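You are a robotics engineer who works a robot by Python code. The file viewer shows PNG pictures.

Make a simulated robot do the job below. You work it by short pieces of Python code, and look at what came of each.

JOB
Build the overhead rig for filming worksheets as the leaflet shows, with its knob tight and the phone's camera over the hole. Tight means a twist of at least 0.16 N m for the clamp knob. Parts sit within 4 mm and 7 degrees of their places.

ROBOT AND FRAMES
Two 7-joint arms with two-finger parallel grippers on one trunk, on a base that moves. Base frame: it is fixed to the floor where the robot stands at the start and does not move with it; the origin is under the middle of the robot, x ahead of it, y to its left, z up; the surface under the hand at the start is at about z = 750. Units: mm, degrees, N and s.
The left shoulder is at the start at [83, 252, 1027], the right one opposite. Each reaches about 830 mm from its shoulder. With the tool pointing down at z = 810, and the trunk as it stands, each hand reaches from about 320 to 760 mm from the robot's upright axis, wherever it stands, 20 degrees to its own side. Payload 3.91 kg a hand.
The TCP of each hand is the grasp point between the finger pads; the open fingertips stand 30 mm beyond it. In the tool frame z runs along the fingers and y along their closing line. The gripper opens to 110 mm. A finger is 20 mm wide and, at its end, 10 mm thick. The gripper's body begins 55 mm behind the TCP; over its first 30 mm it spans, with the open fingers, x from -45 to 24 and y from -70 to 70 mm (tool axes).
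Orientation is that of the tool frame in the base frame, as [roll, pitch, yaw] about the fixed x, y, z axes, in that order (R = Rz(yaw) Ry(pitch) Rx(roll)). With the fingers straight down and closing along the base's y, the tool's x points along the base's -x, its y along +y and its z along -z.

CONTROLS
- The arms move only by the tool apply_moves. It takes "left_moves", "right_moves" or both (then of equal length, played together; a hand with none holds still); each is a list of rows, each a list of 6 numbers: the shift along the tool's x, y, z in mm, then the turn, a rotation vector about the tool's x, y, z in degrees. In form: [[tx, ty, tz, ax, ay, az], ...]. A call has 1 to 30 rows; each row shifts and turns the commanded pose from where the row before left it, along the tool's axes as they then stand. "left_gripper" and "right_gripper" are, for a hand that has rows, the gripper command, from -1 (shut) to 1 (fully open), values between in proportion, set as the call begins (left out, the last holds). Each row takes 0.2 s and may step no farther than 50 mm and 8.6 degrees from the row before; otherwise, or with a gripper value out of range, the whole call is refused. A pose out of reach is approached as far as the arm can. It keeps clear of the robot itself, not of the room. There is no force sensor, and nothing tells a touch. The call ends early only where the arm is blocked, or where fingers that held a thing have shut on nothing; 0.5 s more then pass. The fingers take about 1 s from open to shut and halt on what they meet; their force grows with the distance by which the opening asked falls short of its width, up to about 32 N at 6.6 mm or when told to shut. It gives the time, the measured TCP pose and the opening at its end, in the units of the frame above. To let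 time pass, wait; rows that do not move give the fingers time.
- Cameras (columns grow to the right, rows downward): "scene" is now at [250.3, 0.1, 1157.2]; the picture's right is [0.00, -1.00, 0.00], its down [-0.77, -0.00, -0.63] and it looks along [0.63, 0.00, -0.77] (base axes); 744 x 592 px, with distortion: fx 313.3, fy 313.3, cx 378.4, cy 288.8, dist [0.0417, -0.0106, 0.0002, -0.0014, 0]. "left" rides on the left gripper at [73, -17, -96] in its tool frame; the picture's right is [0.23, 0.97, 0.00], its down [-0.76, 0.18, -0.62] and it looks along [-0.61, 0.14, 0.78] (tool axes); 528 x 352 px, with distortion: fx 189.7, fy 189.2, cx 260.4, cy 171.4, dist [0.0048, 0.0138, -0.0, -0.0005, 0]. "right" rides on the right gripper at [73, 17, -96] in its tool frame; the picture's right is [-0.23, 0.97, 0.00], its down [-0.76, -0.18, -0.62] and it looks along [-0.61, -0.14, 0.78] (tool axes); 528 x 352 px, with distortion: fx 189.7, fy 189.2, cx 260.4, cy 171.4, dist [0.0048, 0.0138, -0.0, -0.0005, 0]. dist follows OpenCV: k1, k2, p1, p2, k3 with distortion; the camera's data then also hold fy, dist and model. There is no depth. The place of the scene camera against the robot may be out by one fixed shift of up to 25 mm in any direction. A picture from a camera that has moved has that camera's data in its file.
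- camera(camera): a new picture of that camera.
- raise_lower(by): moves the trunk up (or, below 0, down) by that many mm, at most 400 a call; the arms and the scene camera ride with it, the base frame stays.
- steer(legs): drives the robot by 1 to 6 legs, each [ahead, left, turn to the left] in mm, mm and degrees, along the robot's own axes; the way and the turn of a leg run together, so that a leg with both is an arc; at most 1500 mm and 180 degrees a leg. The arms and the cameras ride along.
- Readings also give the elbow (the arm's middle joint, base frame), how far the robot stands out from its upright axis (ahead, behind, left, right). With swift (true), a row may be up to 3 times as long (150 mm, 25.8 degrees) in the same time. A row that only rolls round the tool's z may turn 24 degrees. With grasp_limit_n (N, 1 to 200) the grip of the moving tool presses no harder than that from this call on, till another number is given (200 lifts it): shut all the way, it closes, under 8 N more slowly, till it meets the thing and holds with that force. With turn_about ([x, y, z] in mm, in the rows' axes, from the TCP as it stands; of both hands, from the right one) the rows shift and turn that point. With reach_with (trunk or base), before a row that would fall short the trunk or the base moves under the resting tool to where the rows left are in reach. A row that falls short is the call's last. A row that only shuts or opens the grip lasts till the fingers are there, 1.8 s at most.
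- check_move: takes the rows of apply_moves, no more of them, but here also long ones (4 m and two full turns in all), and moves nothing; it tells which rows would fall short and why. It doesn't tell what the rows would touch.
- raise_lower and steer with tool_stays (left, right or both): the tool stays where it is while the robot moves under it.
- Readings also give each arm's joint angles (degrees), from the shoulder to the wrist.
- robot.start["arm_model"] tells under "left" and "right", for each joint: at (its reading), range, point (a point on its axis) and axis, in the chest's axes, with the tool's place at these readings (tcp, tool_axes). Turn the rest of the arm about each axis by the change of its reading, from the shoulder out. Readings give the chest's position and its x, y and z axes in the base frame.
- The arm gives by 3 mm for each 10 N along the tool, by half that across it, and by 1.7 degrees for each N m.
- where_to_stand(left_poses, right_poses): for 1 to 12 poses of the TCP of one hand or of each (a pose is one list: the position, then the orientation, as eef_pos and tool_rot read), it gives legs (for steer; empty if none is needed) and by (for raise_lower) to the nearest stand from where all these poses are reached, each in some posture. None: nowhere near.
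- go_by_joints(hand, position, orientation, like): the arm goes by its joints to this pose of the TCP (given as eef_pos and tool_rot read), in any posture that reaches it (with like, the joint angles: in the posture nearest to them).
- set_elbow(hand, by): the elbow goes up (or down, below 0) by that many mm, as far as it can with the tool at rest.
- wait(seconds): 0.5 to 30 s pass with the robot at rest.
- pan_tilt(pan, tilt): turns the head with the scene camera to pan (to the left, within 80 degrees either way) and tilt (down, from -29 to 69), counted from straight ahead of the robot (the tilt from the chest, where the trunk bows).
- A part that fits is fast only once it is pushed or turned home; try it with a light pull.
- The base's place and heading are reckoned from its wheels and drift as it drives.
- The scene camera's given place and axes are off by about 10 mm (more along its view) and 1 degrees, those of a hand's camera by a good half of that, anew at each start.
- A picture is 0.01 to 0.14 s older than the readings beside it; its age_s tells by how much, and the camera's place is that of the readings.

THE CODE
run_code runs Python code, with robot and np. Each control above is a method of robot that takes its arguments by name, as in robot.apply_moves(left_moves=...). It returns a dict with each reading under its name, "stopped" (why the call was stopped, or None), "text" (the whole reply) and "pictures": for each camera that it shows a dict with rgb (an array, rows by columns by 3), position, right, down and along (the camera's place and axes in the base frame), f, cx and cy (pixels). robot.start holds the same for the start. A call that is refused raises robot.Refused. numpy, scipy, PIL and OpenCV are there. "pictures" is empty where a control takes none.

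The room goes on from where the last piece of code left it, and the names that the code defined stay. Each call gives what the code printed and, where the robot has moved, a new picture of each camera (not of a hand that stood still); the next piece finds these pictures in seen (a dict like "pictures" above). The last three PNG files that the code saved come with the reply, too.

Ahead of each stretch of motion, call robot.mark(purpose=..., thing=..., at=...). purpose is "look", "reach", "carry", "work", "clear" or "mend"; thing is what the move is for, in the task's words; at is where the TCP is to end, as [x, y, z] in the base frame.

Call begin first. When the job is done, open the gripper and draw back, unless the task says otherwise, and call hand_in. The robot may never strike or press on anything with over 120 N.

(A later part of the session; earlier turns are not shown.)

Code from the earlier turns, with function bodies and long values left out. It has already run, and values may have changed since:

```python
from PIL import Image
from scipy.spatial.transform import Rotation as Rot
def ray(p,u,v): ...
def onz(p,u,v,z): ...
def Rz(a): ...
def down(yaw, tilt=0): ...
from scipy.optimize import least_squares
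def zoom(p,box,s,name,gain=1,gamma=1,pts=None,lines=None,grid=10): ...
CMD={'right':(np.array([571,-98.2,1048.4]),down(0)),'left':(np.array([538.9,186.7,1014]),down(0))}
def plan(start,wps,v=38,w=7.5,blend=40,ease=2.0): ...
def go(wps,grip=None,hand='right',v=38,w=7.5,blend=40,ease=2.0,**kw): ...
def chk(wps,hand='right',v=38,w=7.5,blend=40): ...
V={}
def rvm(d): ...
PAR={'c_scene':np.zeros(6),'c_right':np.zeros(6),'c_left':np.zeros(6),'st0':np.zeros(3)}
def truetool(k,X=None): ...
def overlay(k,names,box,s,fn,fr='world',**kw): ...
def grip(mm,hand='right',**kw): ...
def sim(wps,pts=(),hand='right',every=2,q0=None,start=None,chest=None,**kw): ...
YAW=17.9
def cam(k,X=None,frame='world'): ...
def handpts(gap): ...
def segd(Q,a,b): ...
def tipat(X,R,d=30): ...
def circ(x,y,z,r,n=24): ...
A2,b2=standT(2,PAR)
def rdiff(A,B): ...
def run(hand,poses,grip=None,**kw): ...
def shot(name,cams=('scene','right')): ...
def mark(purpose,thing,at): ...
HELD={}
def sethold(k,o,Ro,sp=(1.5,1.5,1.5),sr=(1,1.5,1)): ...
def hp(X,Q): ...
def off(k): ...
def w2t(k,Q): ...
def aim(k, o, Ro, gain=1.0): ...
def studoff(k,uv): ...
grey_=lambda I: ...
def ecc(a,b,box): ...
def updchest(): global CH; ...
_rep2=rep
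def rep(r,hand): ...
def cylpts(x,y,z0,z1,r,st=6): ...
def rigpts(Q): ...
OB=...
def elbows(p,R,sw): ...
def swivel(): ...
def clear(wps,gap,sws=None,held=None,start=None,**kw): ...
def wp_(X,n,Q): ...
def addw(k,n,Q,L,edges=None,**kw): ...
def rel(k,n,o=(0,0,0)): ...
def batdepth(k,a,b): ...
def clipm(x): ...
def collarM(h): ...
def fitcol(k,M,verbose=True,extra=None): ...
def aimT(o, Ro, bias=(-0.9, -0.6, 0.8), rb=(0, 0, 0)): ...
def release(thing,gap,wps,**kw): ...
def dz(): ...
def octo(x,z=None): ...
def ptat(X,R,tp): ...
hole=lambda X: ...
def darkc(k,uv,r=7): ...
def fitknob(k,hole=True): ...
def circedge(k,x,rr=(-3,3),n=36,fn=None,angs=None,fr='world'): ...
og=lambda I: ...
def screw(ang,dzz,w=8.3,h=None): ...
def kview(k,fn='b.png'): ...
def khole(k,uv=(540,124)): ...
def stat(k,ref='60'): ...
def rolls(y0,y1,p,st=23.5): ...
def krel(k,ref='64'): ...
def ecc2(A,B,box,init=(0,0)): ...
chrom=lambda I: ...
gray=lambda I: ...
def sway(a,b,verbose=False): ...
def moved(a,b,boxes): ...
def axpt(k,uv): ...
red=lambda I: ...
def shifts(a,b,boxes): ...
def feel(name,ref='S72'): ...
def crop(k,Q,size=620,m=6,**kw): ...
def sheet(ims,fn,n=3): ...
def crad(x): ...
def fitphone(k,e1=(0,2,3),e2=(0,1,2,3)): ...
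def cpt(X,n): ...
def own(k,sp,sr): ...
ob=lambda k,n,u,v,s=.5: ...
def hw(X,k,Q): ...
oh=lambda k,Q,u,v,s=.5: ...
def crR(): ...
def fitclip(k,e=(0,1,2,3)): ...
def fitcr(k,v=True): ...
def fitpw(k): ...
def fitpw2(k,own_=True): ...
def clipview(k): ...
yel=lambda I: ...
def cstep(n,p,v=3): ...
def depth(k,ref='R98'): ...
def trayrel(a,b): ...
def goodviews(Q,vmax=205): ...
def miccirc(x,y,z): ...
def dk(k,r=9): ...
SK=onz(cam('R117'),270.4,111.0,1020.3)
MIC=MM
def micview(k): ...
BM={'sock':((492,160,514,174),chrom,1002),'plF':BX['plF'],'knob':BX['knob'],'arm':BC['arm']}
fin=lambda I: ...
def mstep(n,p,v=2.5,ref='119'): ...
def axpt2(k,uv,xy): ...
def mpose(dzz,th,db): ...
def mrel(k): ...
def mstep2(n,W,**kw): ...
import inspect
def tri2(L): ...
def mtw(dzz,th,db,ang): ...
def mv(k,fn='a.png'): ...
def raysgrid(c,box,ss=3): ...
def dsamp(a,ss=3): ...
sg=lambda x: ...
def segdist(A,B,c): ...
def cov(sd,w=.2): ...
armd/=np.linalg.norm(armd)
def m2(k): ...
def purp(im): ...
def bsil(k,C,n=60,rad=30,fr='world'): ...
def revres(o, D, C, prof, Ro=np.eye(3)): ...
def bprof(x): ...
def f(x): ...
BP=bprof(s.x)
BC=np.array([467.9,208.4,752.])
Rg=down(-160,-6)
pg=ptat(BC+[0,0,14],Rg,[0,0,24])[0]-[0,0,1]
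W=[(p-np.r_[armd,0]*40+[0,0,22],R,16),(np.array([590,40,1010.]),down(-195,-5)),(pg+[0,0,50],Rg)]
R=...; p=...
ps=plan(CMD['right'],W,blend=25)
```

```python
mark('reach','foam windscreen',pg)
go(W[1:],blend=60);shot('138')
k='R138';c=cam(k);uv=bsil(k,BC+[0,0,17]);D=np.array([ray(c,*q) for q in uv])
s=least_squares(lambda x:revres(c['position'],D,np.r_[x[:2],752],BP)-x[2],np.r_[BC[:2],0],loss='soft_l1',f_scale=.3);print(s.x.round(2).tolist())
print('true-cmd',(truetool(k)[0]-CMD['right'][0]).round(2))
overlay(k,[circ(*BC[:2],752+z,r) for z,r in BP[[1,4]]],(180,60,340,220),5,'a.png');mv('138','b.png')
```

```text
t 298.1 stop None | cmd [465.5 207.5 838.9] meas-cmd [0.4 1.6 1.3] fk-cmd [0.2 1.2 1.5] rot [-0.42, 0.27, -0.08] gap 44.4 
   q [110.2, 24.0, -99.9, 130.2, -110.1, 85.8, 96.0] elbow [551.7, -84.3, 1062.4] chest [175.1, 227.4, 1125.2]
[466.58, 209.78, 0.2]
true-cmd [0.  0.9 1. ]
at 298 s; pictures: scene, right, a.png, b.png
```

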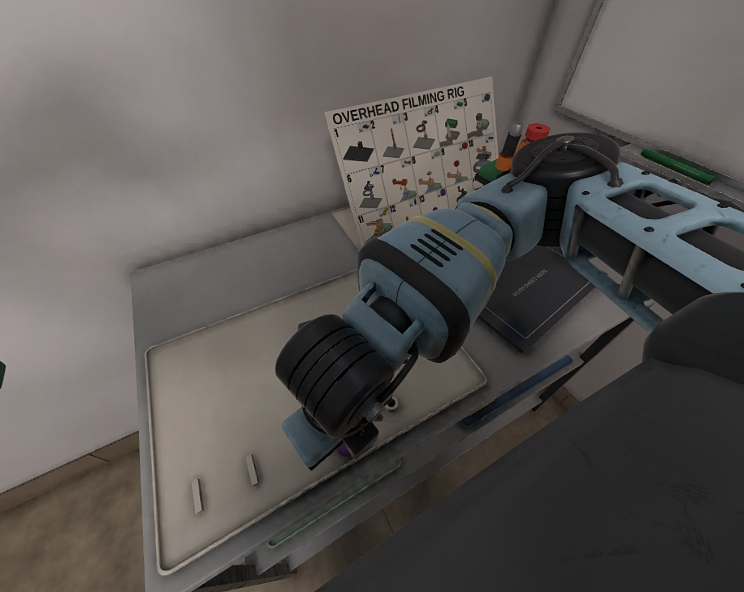

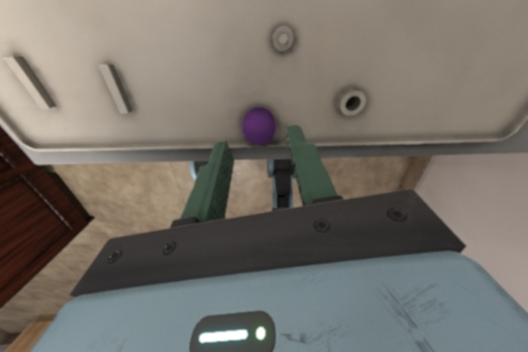

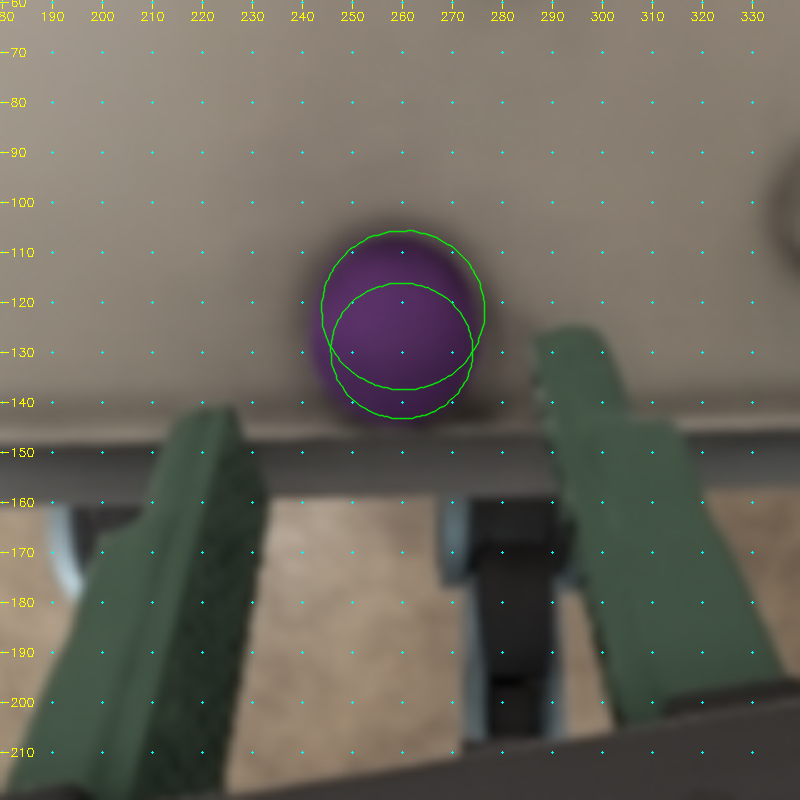

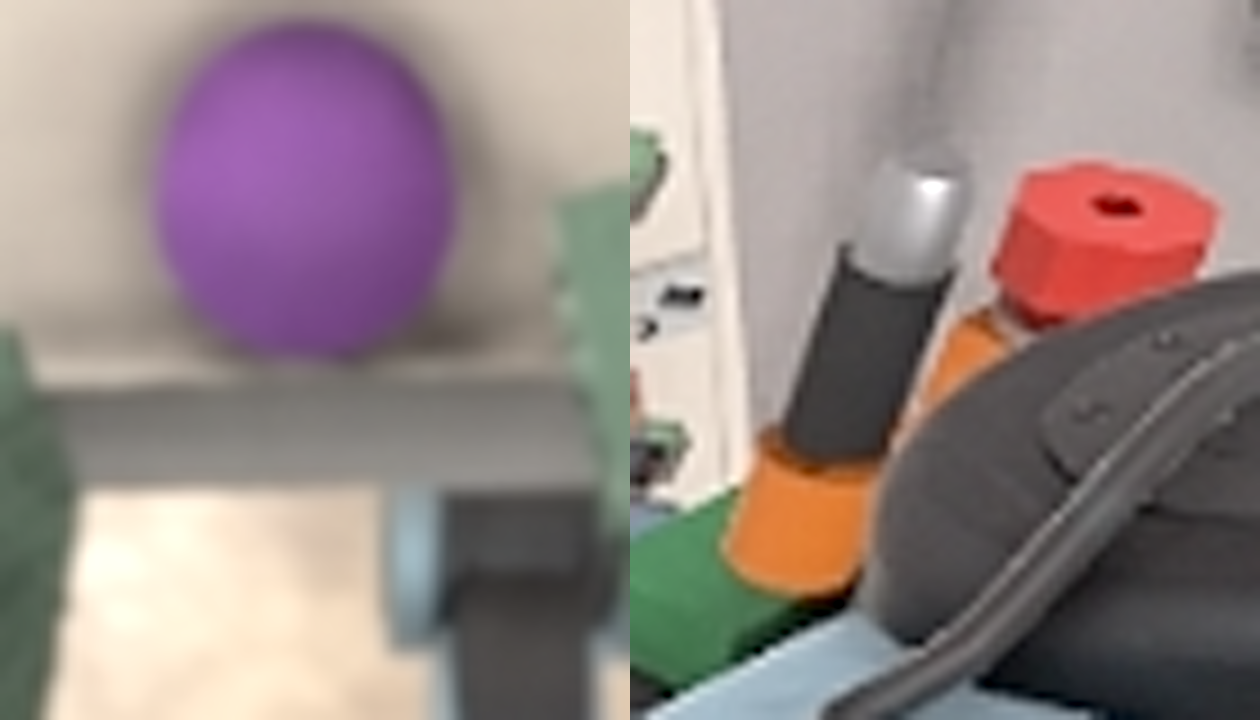

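```python
BC=np.array([466.7,209.7,752.]);pg=ptat(BC+[0,0,14],Rg,[0,0,23.5])[0]-[0,.9,1]
mark('reach','foam windscreen',pg)
go([(pg,Rg,16)]);shot('139')
def bfit(k):
    c=cam(k);uv=bsil(k,BC+[0,0,17]);D=np.array([ray(c,*q) for q in uv])
    s=least_squares(lambda x:revres(c['position'],D,np.r_[x[:2],752],BP)-x[2],np.r_[BC[:2],0],loss='soft_l1',f_scale=.3);print(s.x.round(2).tolist(),'tool',w2t(k,np.r_[s.x[:2],766]));return s.x
bx=bfit('139')
overlay('R139',[circ(*bx[:2],752+z,r) for z,r in BP[[1,4]]],(200,90,320,200),6,'a.png')
```

```text
t 299.6 stop None | cmd [464.4 208.  788.4] meas-cmd [1.6 0.1 0.4] fk-cmd [-0.1  0.3  1.6] rot [-0.45, 0.37, -0.08] gap 44.4 
   q [105.5, 23.5, -105.2, 126.9, -117.7, 82.2, 95.6] elbow [546.7, -82.7, 1037.3] chest [174.6, 227.3, 1125.0]
Traceback (most recent call last):
  File "code199", line 7, in <module>
    bx=bfit('139')
  File "code199", line 5, in bfit
    c=cam(k);uv=bsil(k,BC+[0,0,17]);D=np.array([ray(c,*q) for q in uv])
  File "code20", line 4, in cam
    X=X or PAR;p=V[k];q={a:p[a] for a in('f','fy','cx','cy','dist','rgb','f32')}
                 ~^^^
KeyError: '139'
at 300 s; pictures: scene, right
```

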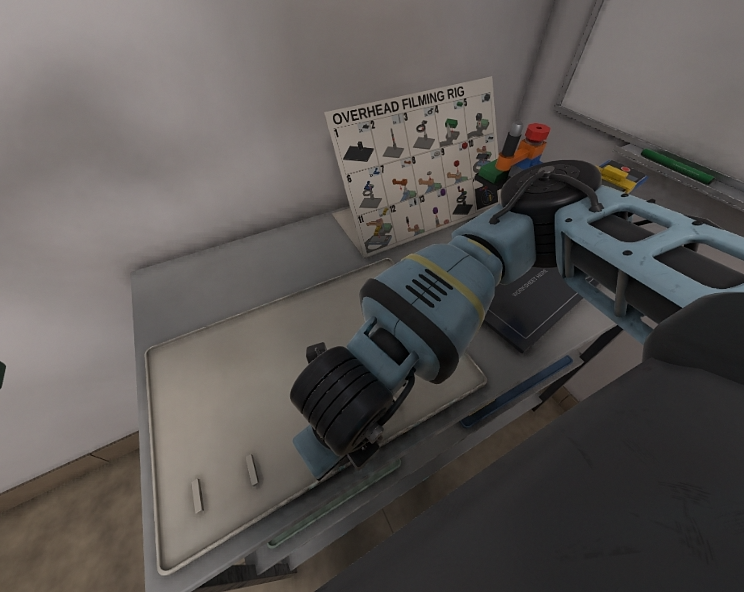

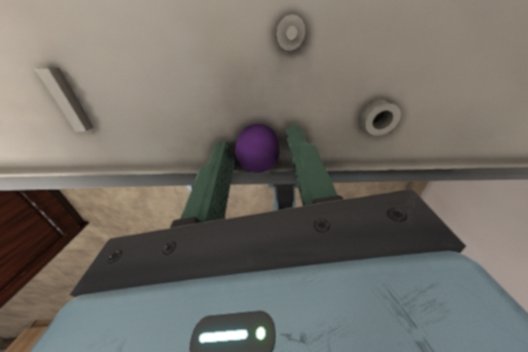

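```python
bx=bfit('R139')
overlay('R139',[circ(*bx[:2],752+z,r) for z,r in BP[[1,4]]],(200,90,320,200),6,'a.png')
```

```text
[467.76, 209.86, 0.02] tool [ 1.2 -0.6 23.6]
at 300 s; pictures: a.png
```

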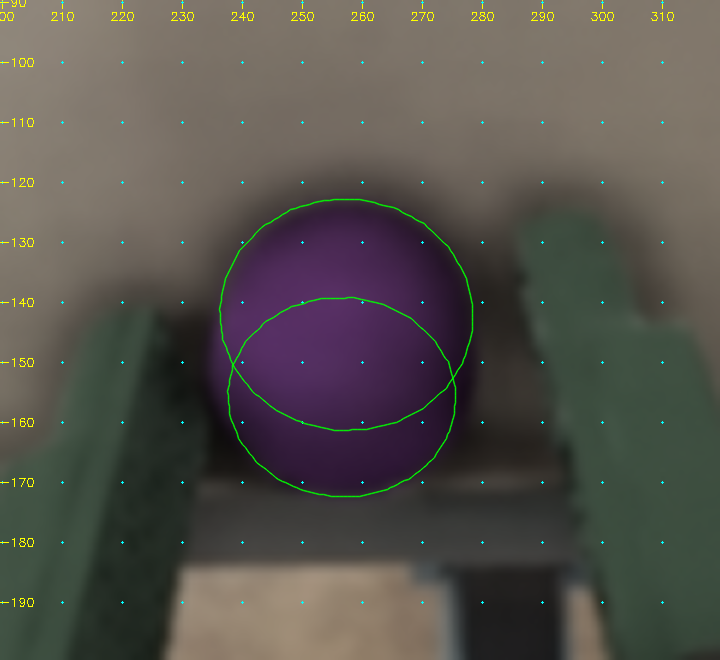

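```python
grip(0,grasp_limit_n=18);shot('140')
bx2=bfit('R140')
Image.fromarray(np.hstack([overlay(k,[circ(*bx[:2],752+z,r) for z,r in BP[[1,4]]],(205,100,315,195),6,None,gain=1.5,gamma=.8) for k in('R139','R140')])).save('a.png')
```

```text
t 300.8 stop None | cmd [464.4 208.  788.4] meas-cmd [1.8 0.6 0.4] fk-cmd [-0.2  0.7  1.3] rot [-0.01, 0.32, -0.24] gap 30.6 
   q [105.4, 23.6, -105.2, 127.0, -118.0, 82.0, 95.6] elbow [546.6, -81.4, 1035.0] chest [174.6, 227.4, 1125.0]
[467.91, 210.82, -0.08] tool [ 1.4 -0.9 23.5]
at 301 s; pictures: scene, right, a.png
```

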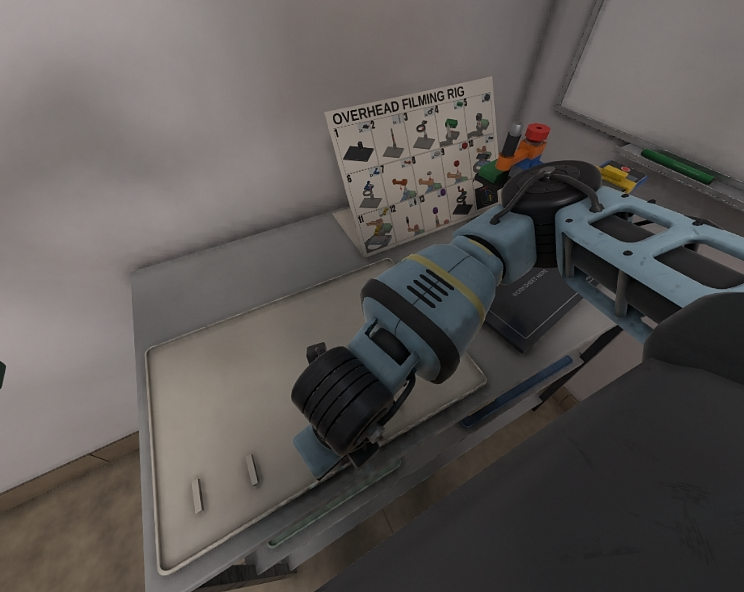

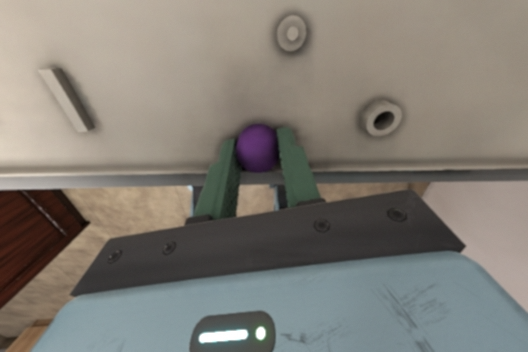

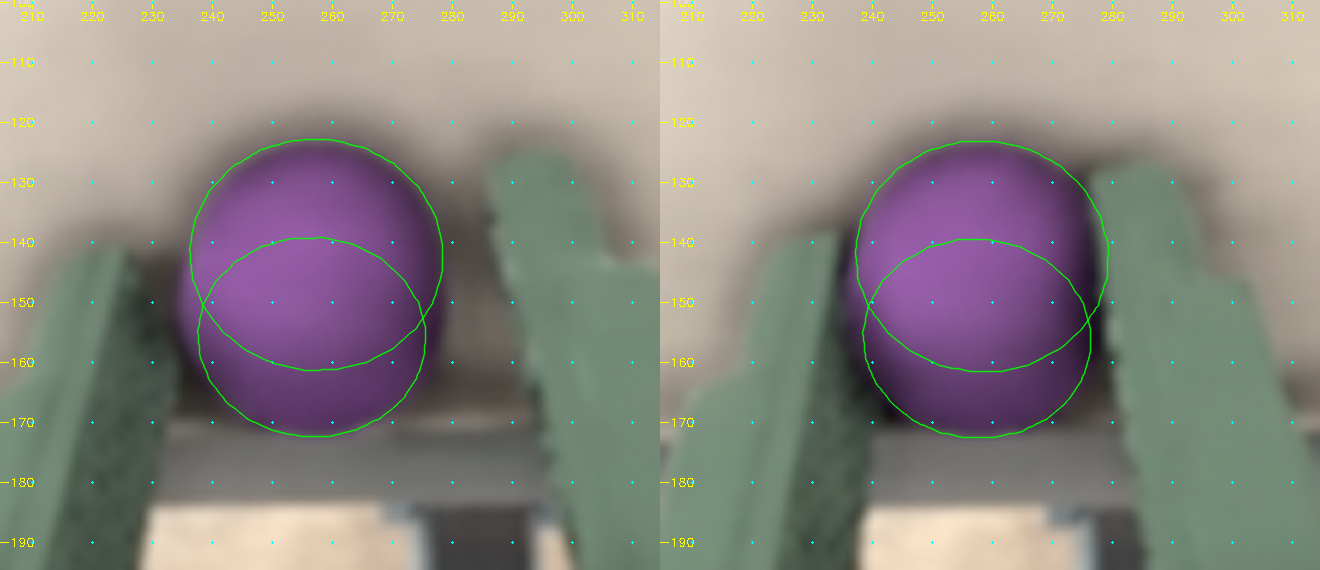

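```python
MICH=(PAR['h'].copy(),HELD['R0'].copy())
print('mic in hand at 136: top',hw(PAR,'R136',[0,0,15]),'body top',hw(PAR,'R136',[0,0,0]),'shoulder',hw(PAR,'R136',[0,0,-30]))
o136=overlay('S136',[hw(PAR,'R136',MIC[n]) for n in('top','sh','bot')]+[circ(*SK,11.3)],(492,115,532,175),12,None,gain=1.8,gamma=.8,grid=5)
sethold('R140',np.r_[bx[:2],752],np.eye(3));PAR['h'][1]=-.2;print(PAR['h'])
M0=np.array([SK[0],SK[1],1051.3])
pl=[M0+MIC[n] for n in('top','sh','bot')]+[circ(*SK,11.3)]
Image.fromarray(np.hstack([overlay('R137',pl,(244,55,286,115),12,None,gain=1.6,gamma=.8,grid=5),zoom(V['R137'],(244,55,286,115),12,None,gain=1.6,gamma=.8,grid=5)])).save('a.png')
Image.fromarray(np.hstack([o136,overlay('S140',pl,(492,115,532,175),12,None,gain=1.8,gamma=.8,grid=5),zoom(V['S140'],(492,115,532,175),12,None,gain=1.8,gamma=.8,grid=5)])).save('b.png')
```

```text
mic in hand at 136: top [ 709.9 -145.  1067.3] body top [ 709.9 -145.2 1052.3] shoulder [ 709.8 -145.8 1022.3]
[-0.5 -0.2 37.4  0.   0.   0. ]
at 301 s; pictures: a.png, b.png
```

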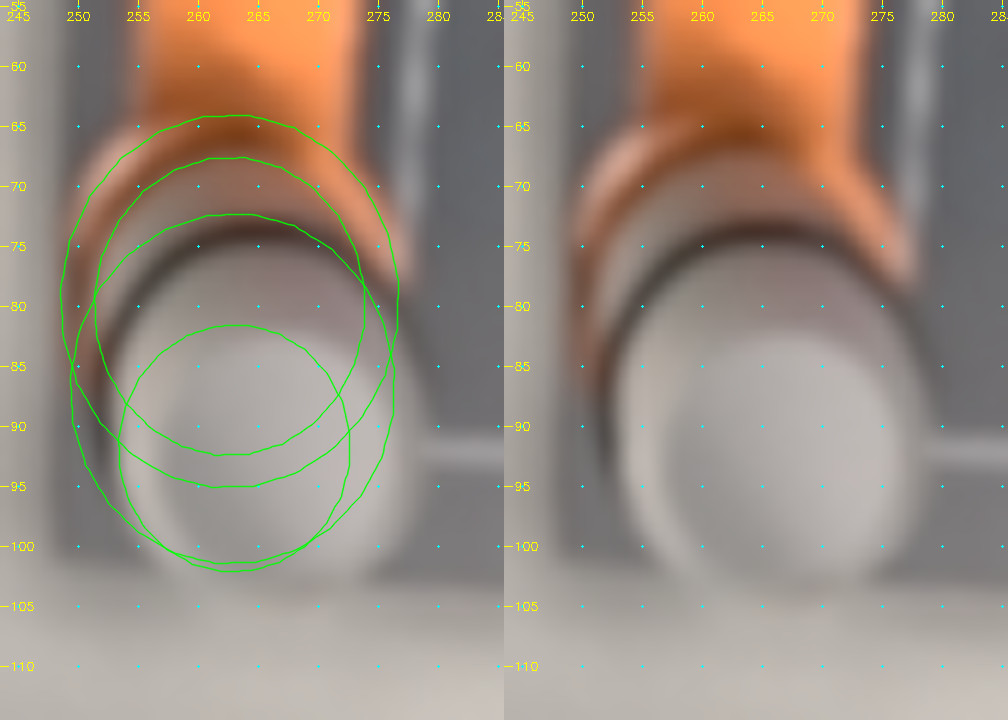

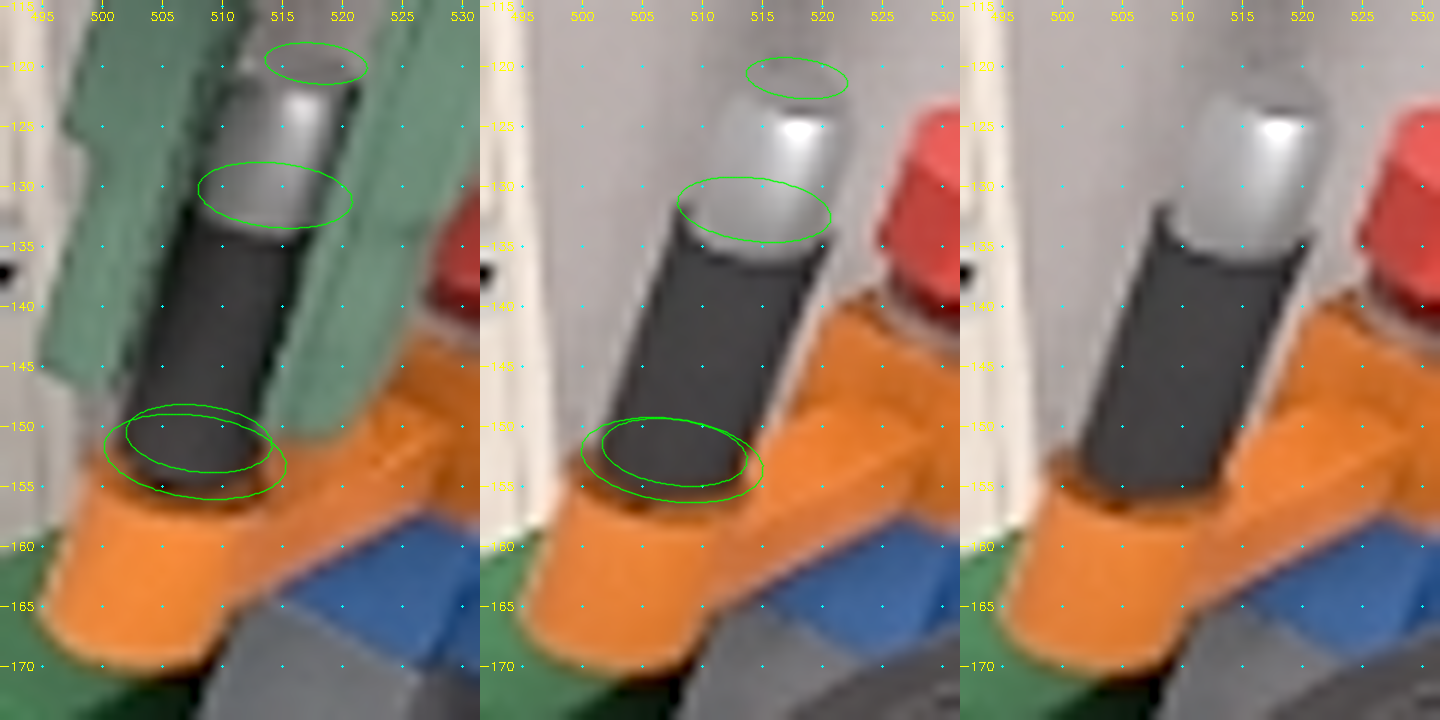

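```python
c=cam('R137');a=onz(c,266.6,93,1065.5);b=onz(c,263.3,78.3,1020);print(a,b,a-b)
MT=np.r_[SK[:2]+(a-b)[:2],1065.5];print(MT)
RoB=Rz(25);bias=np.array([.3,1.1,1.0])
ph,Rh=aimT(MT+[0,0,8],RoB,bias);print(ph,rdiff(Rh,down(-135,-6)))
p,R=CMD['right'];ballpts=hp(PAR,np.vstack([circ(0,0,z,r,12) for z,r in BP]))
W=[(p+[0,0,40],R,18),(np.array([560,75,1010.]),down(-148,-6)),(ph+[-22,38,10],Rh),(ph,Rh,16)]
clear(W,31,held=ballpts);sim(W,every=3);chk(W)
```

```text
[ 707.  -145.7 1065.5] [ 709.3 -147.  1020. ] [-2.3  1.3 45.5]
[ 707.  -144.2 1065.5]
[ 704.5 -147.8 1109.8] [-0.18, 0.25, -0.14]
hand {'fing/ball': 0, 'held/ball': 1, 'fing/rim': 8, 'held/rim': 7, 'fing/mic': 15, 'held/mic': 7}
  swivel -15 arm clearance 31 at 9/50
  swivel -0 arm clearance 68 at 0/50
  swivel 15 arm clearance 97 at 0/50
0 e0 [ 106.   24. -105.  128. -118.   82.   96.] el [ 548.  -84. 1037.] wr [446. 201. 982.]
3 e0 [ 111.   26. -102.  131. -111.   84.   95.] el [ 552.  -96. 1071.] wr [ 452.  192. 1026.]
6 e0 [122.  39. -96. 134. -97.  84.  78.] el [ 530. -168. 1126.] wr [ 491.  137. 1102.]
9 e0 [130.  51. -89. 130. -84.  90.  56.] el [ 488. -228. 1160.] wr [ 535.   76. 1182.]
12 e0 [133.  61. -85. 119. -78.  97.  31.] el [ 449. -268. 1166.] wr [ 588.   -2. 1238.]
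15 e0 [137.  64. -84. 102. -78. 105.   6.] el [ 433. -280. 1173.] wr [ 643.  -85. 1286.]
18 e0 [139.  63. -85.  89. -79. 107.  -8.] el [ 433. -278. 1181.] wr [ 676. -135. 1305.]
21 e0 [139.  63. -87.  84. -81. 107. -14.] el [ 432. -279. 1180.] wr [ 691. -161. 1299.]
22 rows: every row is in reach
at 301 s; pictures: scene
```

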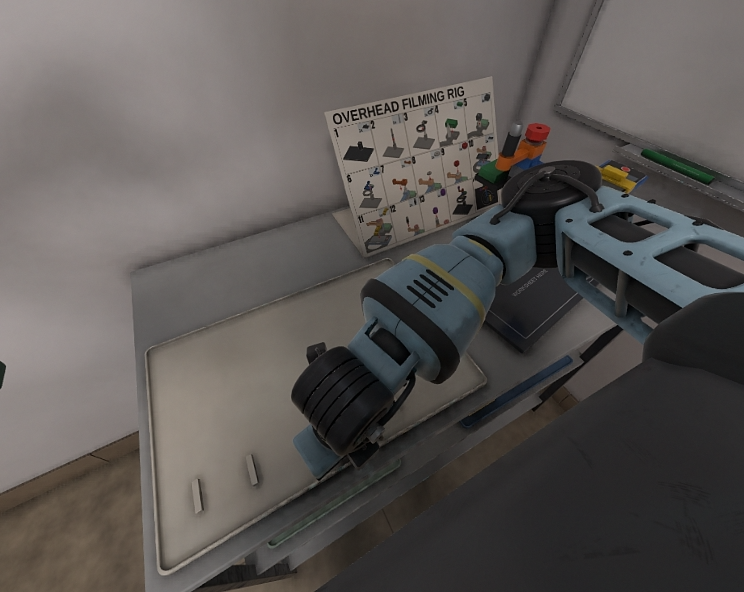

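```python
mark('carry','foam windscreen',ph-[0,0,23])
go(W);shot('141');V['R141']['e']='e_R16'
Rm_=Rot.align_vectors([a-b],[[0,0,1]])[0].as_matrix();micpl=[MT+(MIC[n]-[0,0,15])@Rm_.T for n in('top','sh','bot')]+[circ(*SK,11.3)]
def bview(k):
    hs=[hw(PAR,'R'+k,circ(0,0,z,r)) for z,r in [(0,11),(14,15.8)]]
    Image.fromarray(np.hstack([overlay('R'+k,hs+micpl,(232,95,284,180),7,None,gain=1.6,gamma=.8),zoom(V['R'+k],(232,95,284,180),7,None,gain=1.6,gamma=.8),overlay('S'+k,hs+micpl,(492,88,544,173),7,None,gain=1.8,gamma=.8),zoom(V['S'+k],(492,88,544,173),7,None,gain=1.8,gamma=.8)])).save('a.png')
    print('bottom-mictop',(hw(PAR,'R'+k,[0,0,0])-MT).round(2).tolist(),'dz %.1f'%dz())
bview('141');moved('S137','S141',BM)
```

```text
t 305.6 stop None | cmd [ 704.5 -147.8 1109.8] meas-cmd [3.  1.6 0.8] fk-cmd [2.3 1.7 0.8] rot [-0.24, 0.18, 0.19] gap 30.6 
   q [136.1, 62.5, -82.3, 83.4, -82.9, 108.7, -13.9] elbow [434.4, -274.0, 1170.7] chest [174.8, 227.4, 1124.5]
bottom-mictop [0.93, -0.08, 7.33] dz 0.8
S141 r0.03 sock -0.00 0.06 (1.00) | plF -0.00 0.01 (1.00) | knob 0.02 -0.04 (0.99) | arm 0.06 0.00 (1.00) | fin -2.58 2.16 (0.16)
at 306 s; pictures: scene, right, a.png
```

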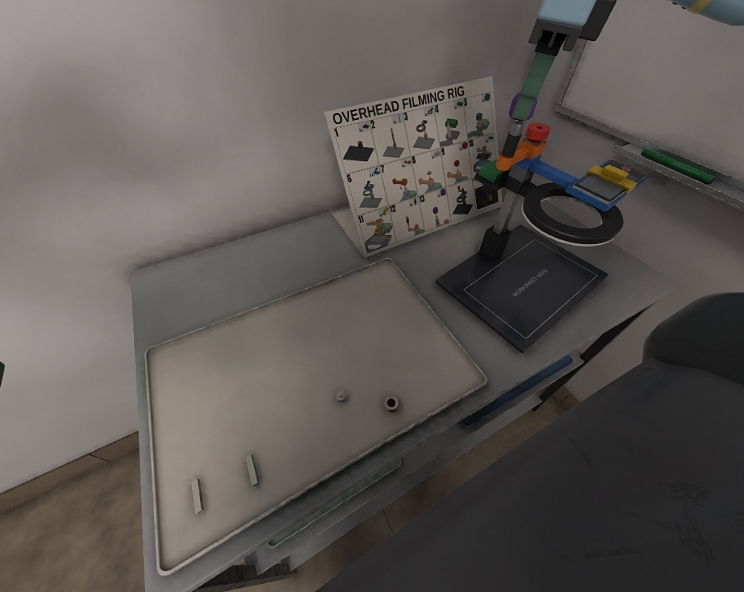

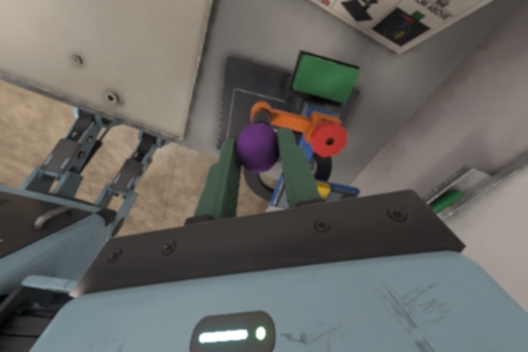

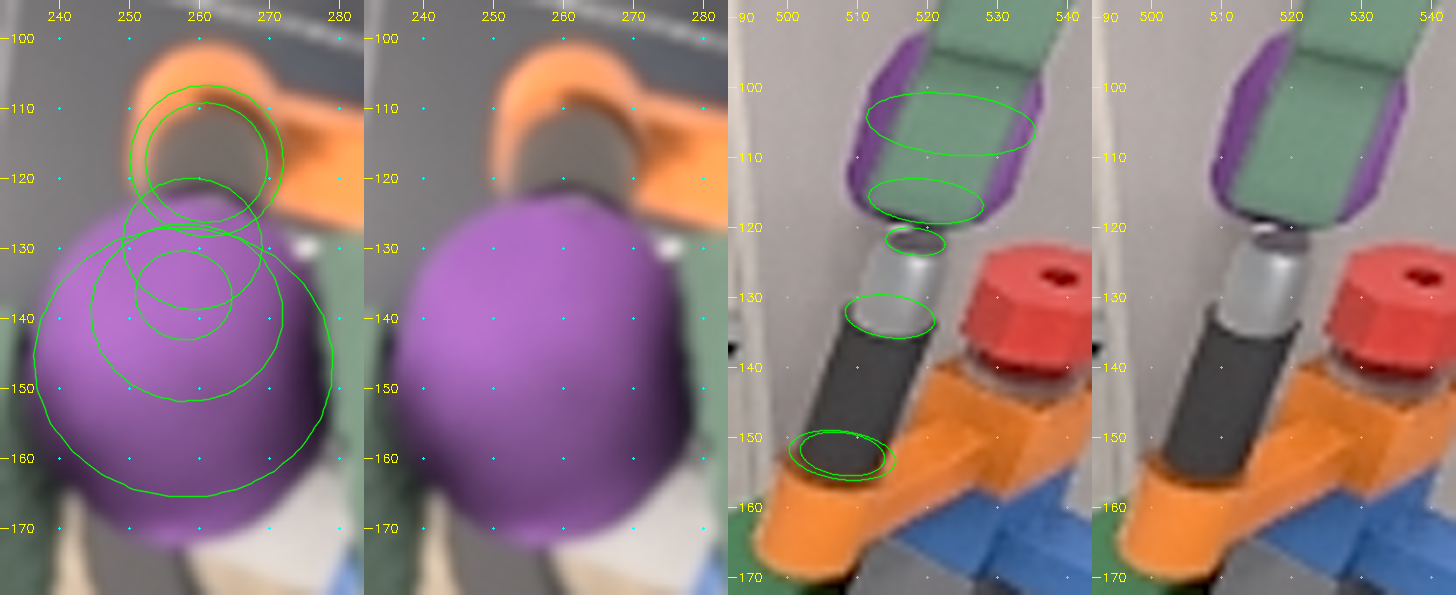

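```python
go([(ph+[-.3,0,-10],Rh,5),(ph+[.3,-.2,-17],Rh,3)],blend=0);shot('142');V['R142']['e']='e_R16'
bview('142');moved('S137','S142',BM);print(ecc('R141','R142',(236,126,277,168)))
```

```text
t 307.2 stop None | cmd [ 704.8 -148.  1092.8] meas-cmd [1.7 2.7 1.8] fk-cmd [1.7 1.5 1.3] rot [-0.24, 0.18, 0.19] gap 30.6 
   q [134.3, 63.6, -82.5, 85.1, -83.3, 106.8, -13.5] elbow [433.6, -275.6, 1166.2] chest [174.7, 227.4, 1124.5]
bottom-mictop [0.81, -0.03, -9.28] dz 1.3
S142 r0.02 sock -0.03 0.03 (1.00) | plF -0.02 -0.01 (1.00) | knob 0.00 -0.04 (0.99) | arm 0.10 0.04 (1.00) | fin ?
(-0.02, -0.05, 0.991)
at 307 s; pictures: scene, right, a.png
```

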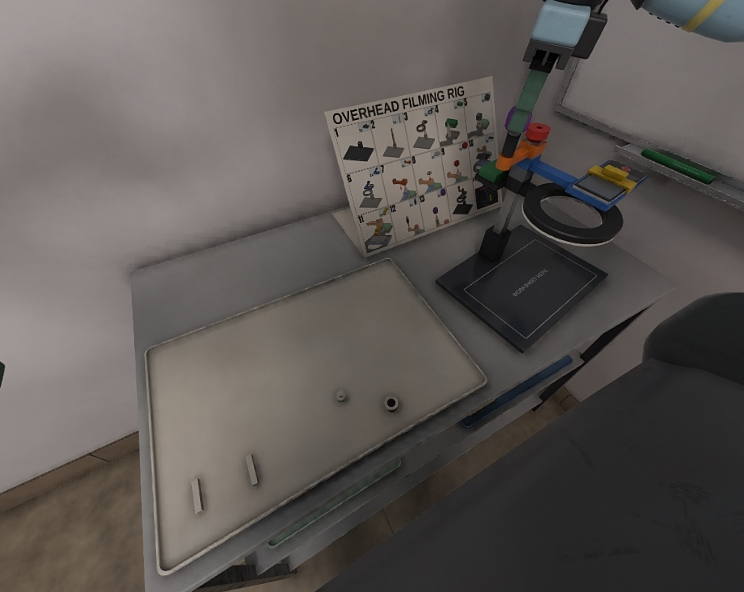

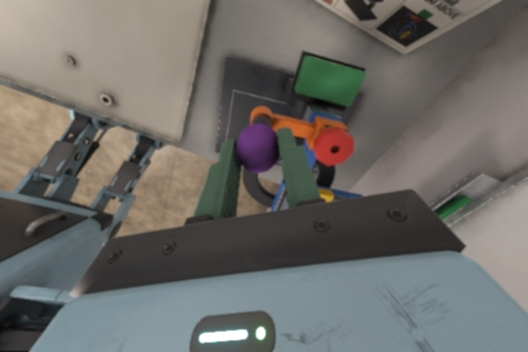

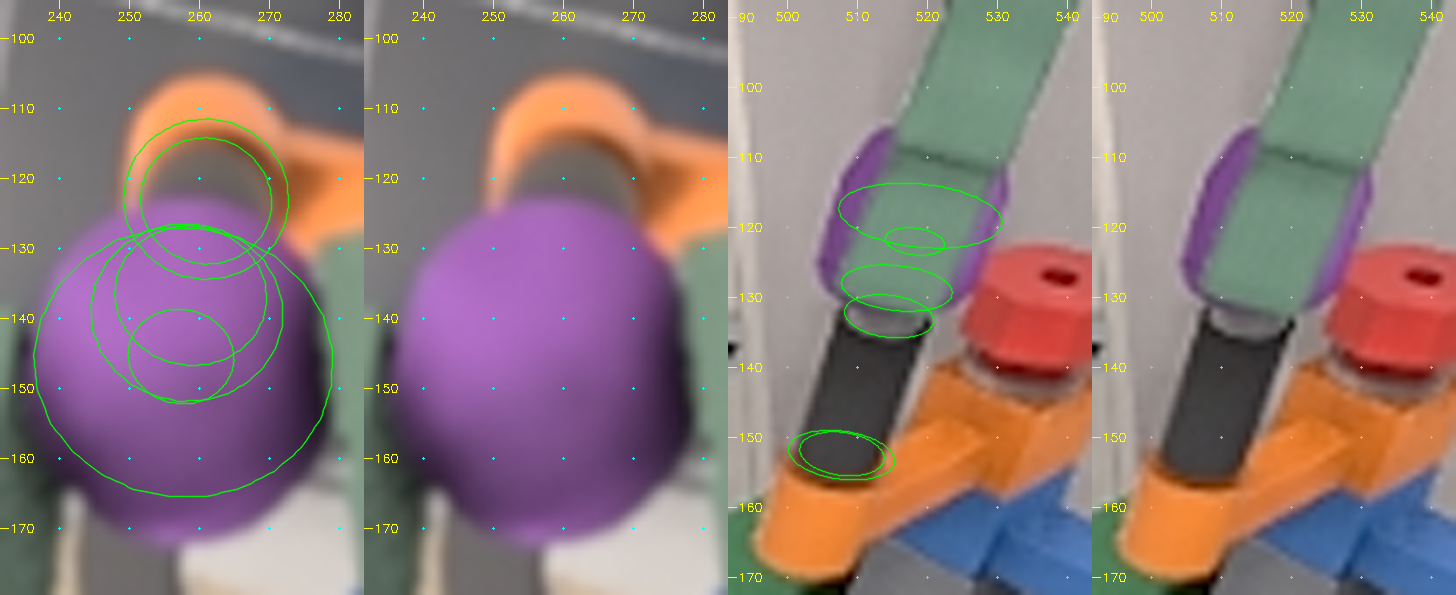

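```python
def bstep(n,W,**kw):
    go(W,**kw);shot(n);V['R'+n]['e']='e_R16';bview(n);moved('S137','S'+n,BM);print('in hand',ecc('R141','R'+n,(236,126,277,168)))
    A=V['S142']['f32'];B=V['S'+n]['f32'];i0=np.array([-.27,.78])*(V['R142']['tp'][0][2]-V['R'+n]['tp'][0][2])
    a,c1=ecc2(purp(A),purp(B),(502,104,520,132),i0);b,c2=ecc2(chrom(A),chrom(B),(492,162,512,174));print('ball',a.round(2),'sock',b.round(2),'depth %.2f'%(9.3+a[1]/.76-b[1]/.67),round(c1,2))
mark('work','foam windscreen',ph-[0,0,25])
bstep('143',[(ph+[.6,-.3,-25],Rh,2.5)])
```

```text
t 308.7 stop None | cmd [ 705.1 -148.1 1084.8] meas-cmd [2.7 2.  1.6] fk-cmd [2.4 1.4 2.4] rot [-0.31, -0.03, 0.27] gap 30.6 
   q [133.5, 64.0, -82.6, 85.6, -83.6, 105.8, -13.7] elbow [432.7, -277.9, 1160.9] chest [174.6, 227.5, 1124.5]
bottom-mictop [1.63, -0.38, -16.68] dz 2.4
S143 r0.03 sock -0.41 0.55 (0.99) | plF 0.02 -0.01 (1.00) | knob -0.19 0.11 (0.99) | arm -0.06 0.05 (1.00) | fin ?
in hand (0.03, 0.27, 0.99)
ball [-1.5  5.2] sock [-0.4  0.6] depth 15.31 1.0
at 309 s; pictures: scene, right, a.png
```

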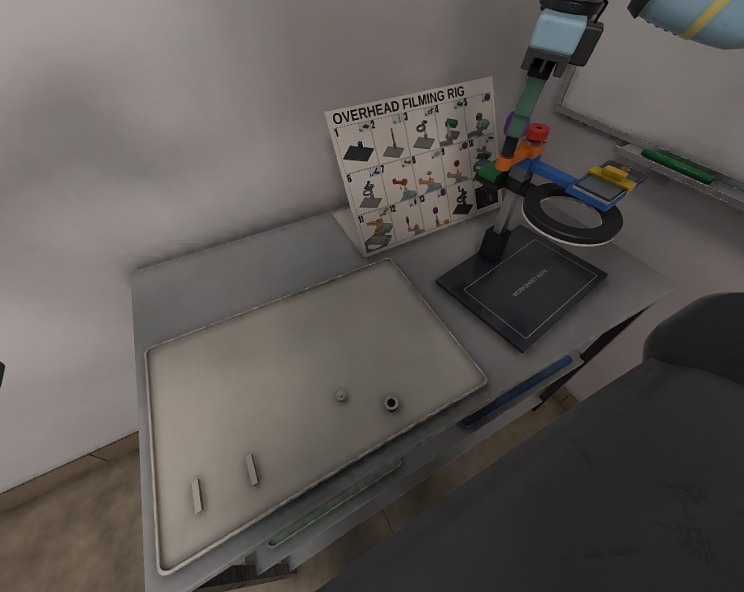

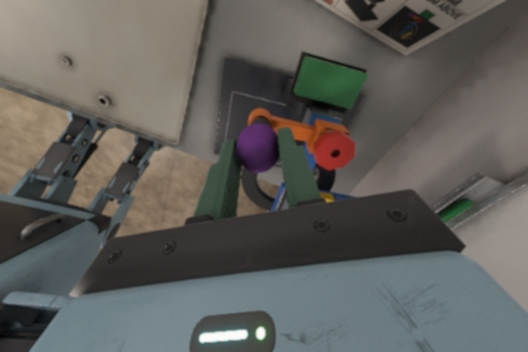

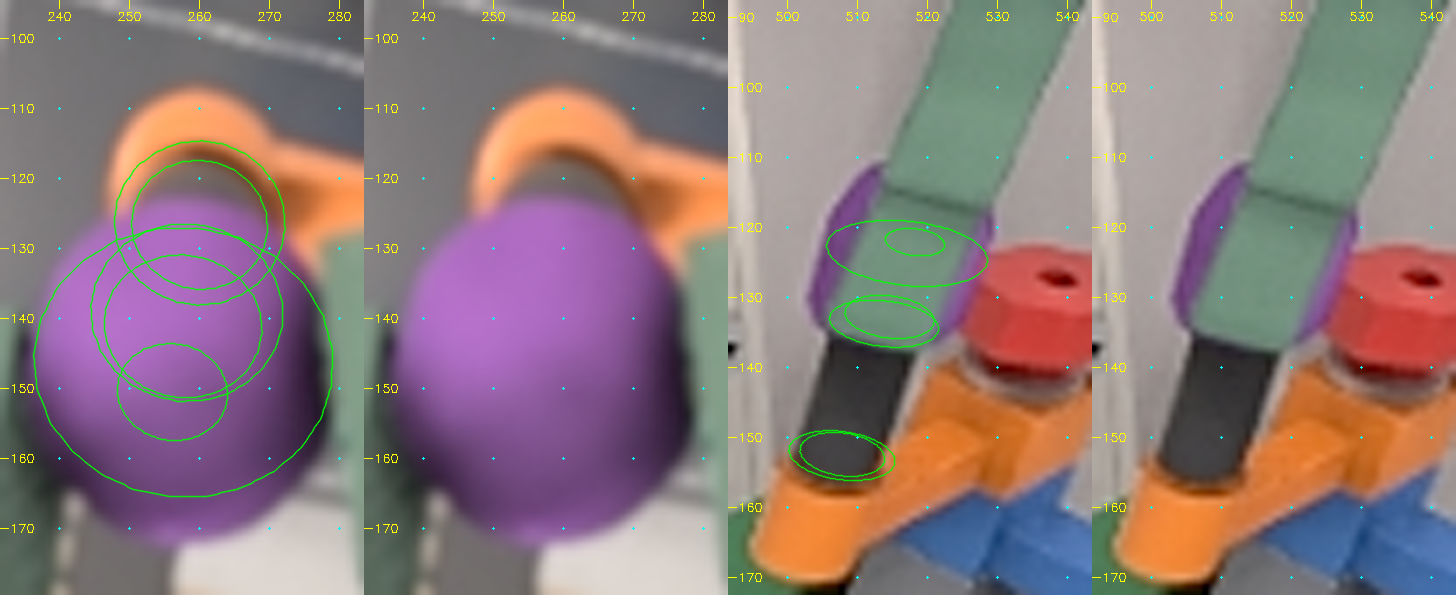

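```python
hB=hp(PAR,[0,0,10]);B0=ph+[.4,-.3,0]+Rh@hB
def bpose(d,th,db):
    R=Rz(YAW)@rvm([-th,0,0])@Rz(-YAW)@Rh;return ptat(B0+Rz(YAW)@[0,db,d],R,hB)
bstep('144',[bpose(-31,2,1.8)+(2.5,)])
```

```text
t 310.1 stop None | cmd [ 704.1 -145.5 1078.8] meas-cmd [2.8 1.9 4.4] fk-cmd [1.6 1.4 5.2] rot [-0.1, -0.12, 0.21] gap 30.6 
   q [133.3, 64.2, -82.8, 87.5, -85.0, 105.5, -12.5] elbow [430.1, -279.9, 1161.2] chest [174.2, 227.8, 1124.5]
bottom-mictop [0.67, 0.98, -20.37] dz 5.2
S144 r0.10 sock -1.56 2.28 (0.99) | plF 0.13 -0.21 (0.99) | knob -0.70 -0.03 (0.99) | arm -0.47 0.08 (1.00) | fin -4.23 -7.34 (0.88)
in hand (0.05, 0.24, 0.987)
ball [-3.4  8.4] sock [-1.6  2.5] depth 16.54 0.99
at 310 s; pictures: scene, right, a.png
```

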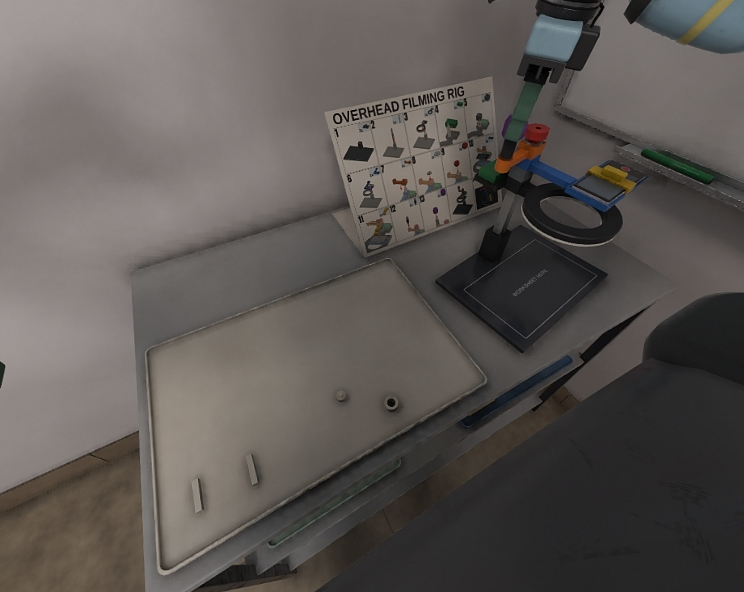

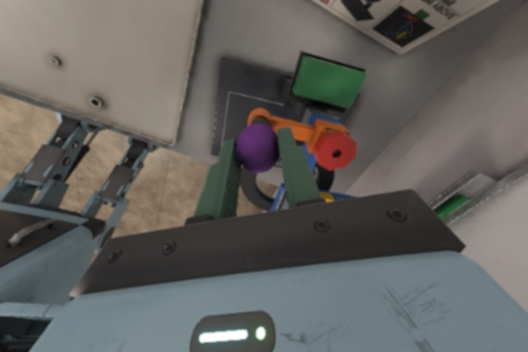

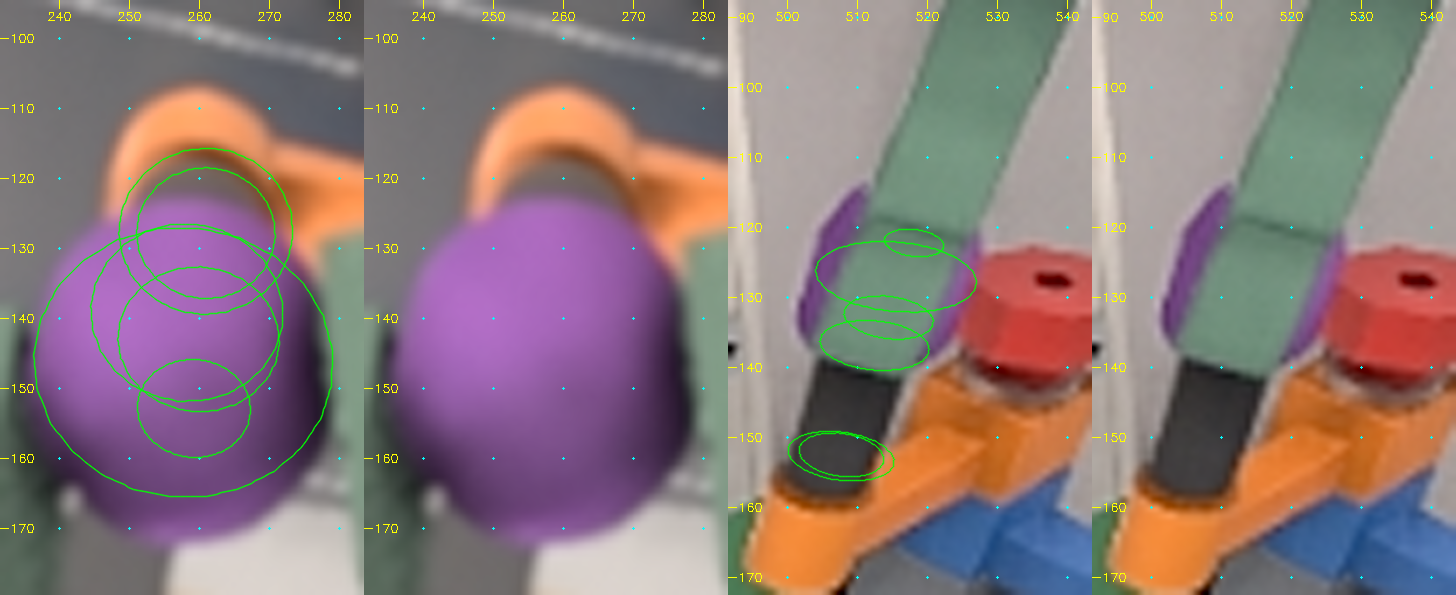

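```python
print('socket in hand cam',ecc2(chrom(V['R143']['f32']),chrom(V['R144']['f32']),(244,102,274,115)))
bstep('145',[bpose(-21,0,0)+(3,)])
Image.fromarray(np.hstack([zoom(V['S'+k],(492,122,526,176),11,None,gain=1.8,gamma=.7,grid=5) for k in('142','143','144','145')])).save('b.png')
```

```text
socket in hand cam (array([-0.1, -0.2], dtype=float32), 0.9992875396060595)
t 311.5 stop None | cmd [ 704.9 -148.1 1088.8] meas-cmd [1.7 0.6 1.1] fk-cmd [2.  1.2 1.9] rot [-0.31, 0.39, 0.2] gap 30.6 
   q [133.6, 63.8, -82.1, 85.3, -83.5, 106.5, -13.7] elbow [433.4, -277.2, 1163.6] chest [174.7, 227.3, 1124.5]
bottom-mictop [0.88, -0.96, -13.13] dz 1.9
S145 r0.05 sock -0.44 0.63 (0.99) | plF 0.03 -0.05 (1.00) | knob -0.21 0.13 (0.99) | arm -0.16 -0.04 (1.00) | fin ?
in hand (-0.06, 0.17, 0.99)
ball [-0.4  3.2] sock [-0.5  0.6] depth 12.48 1.0
at 312 s; pictures: scene, right, a.png, b.png
```

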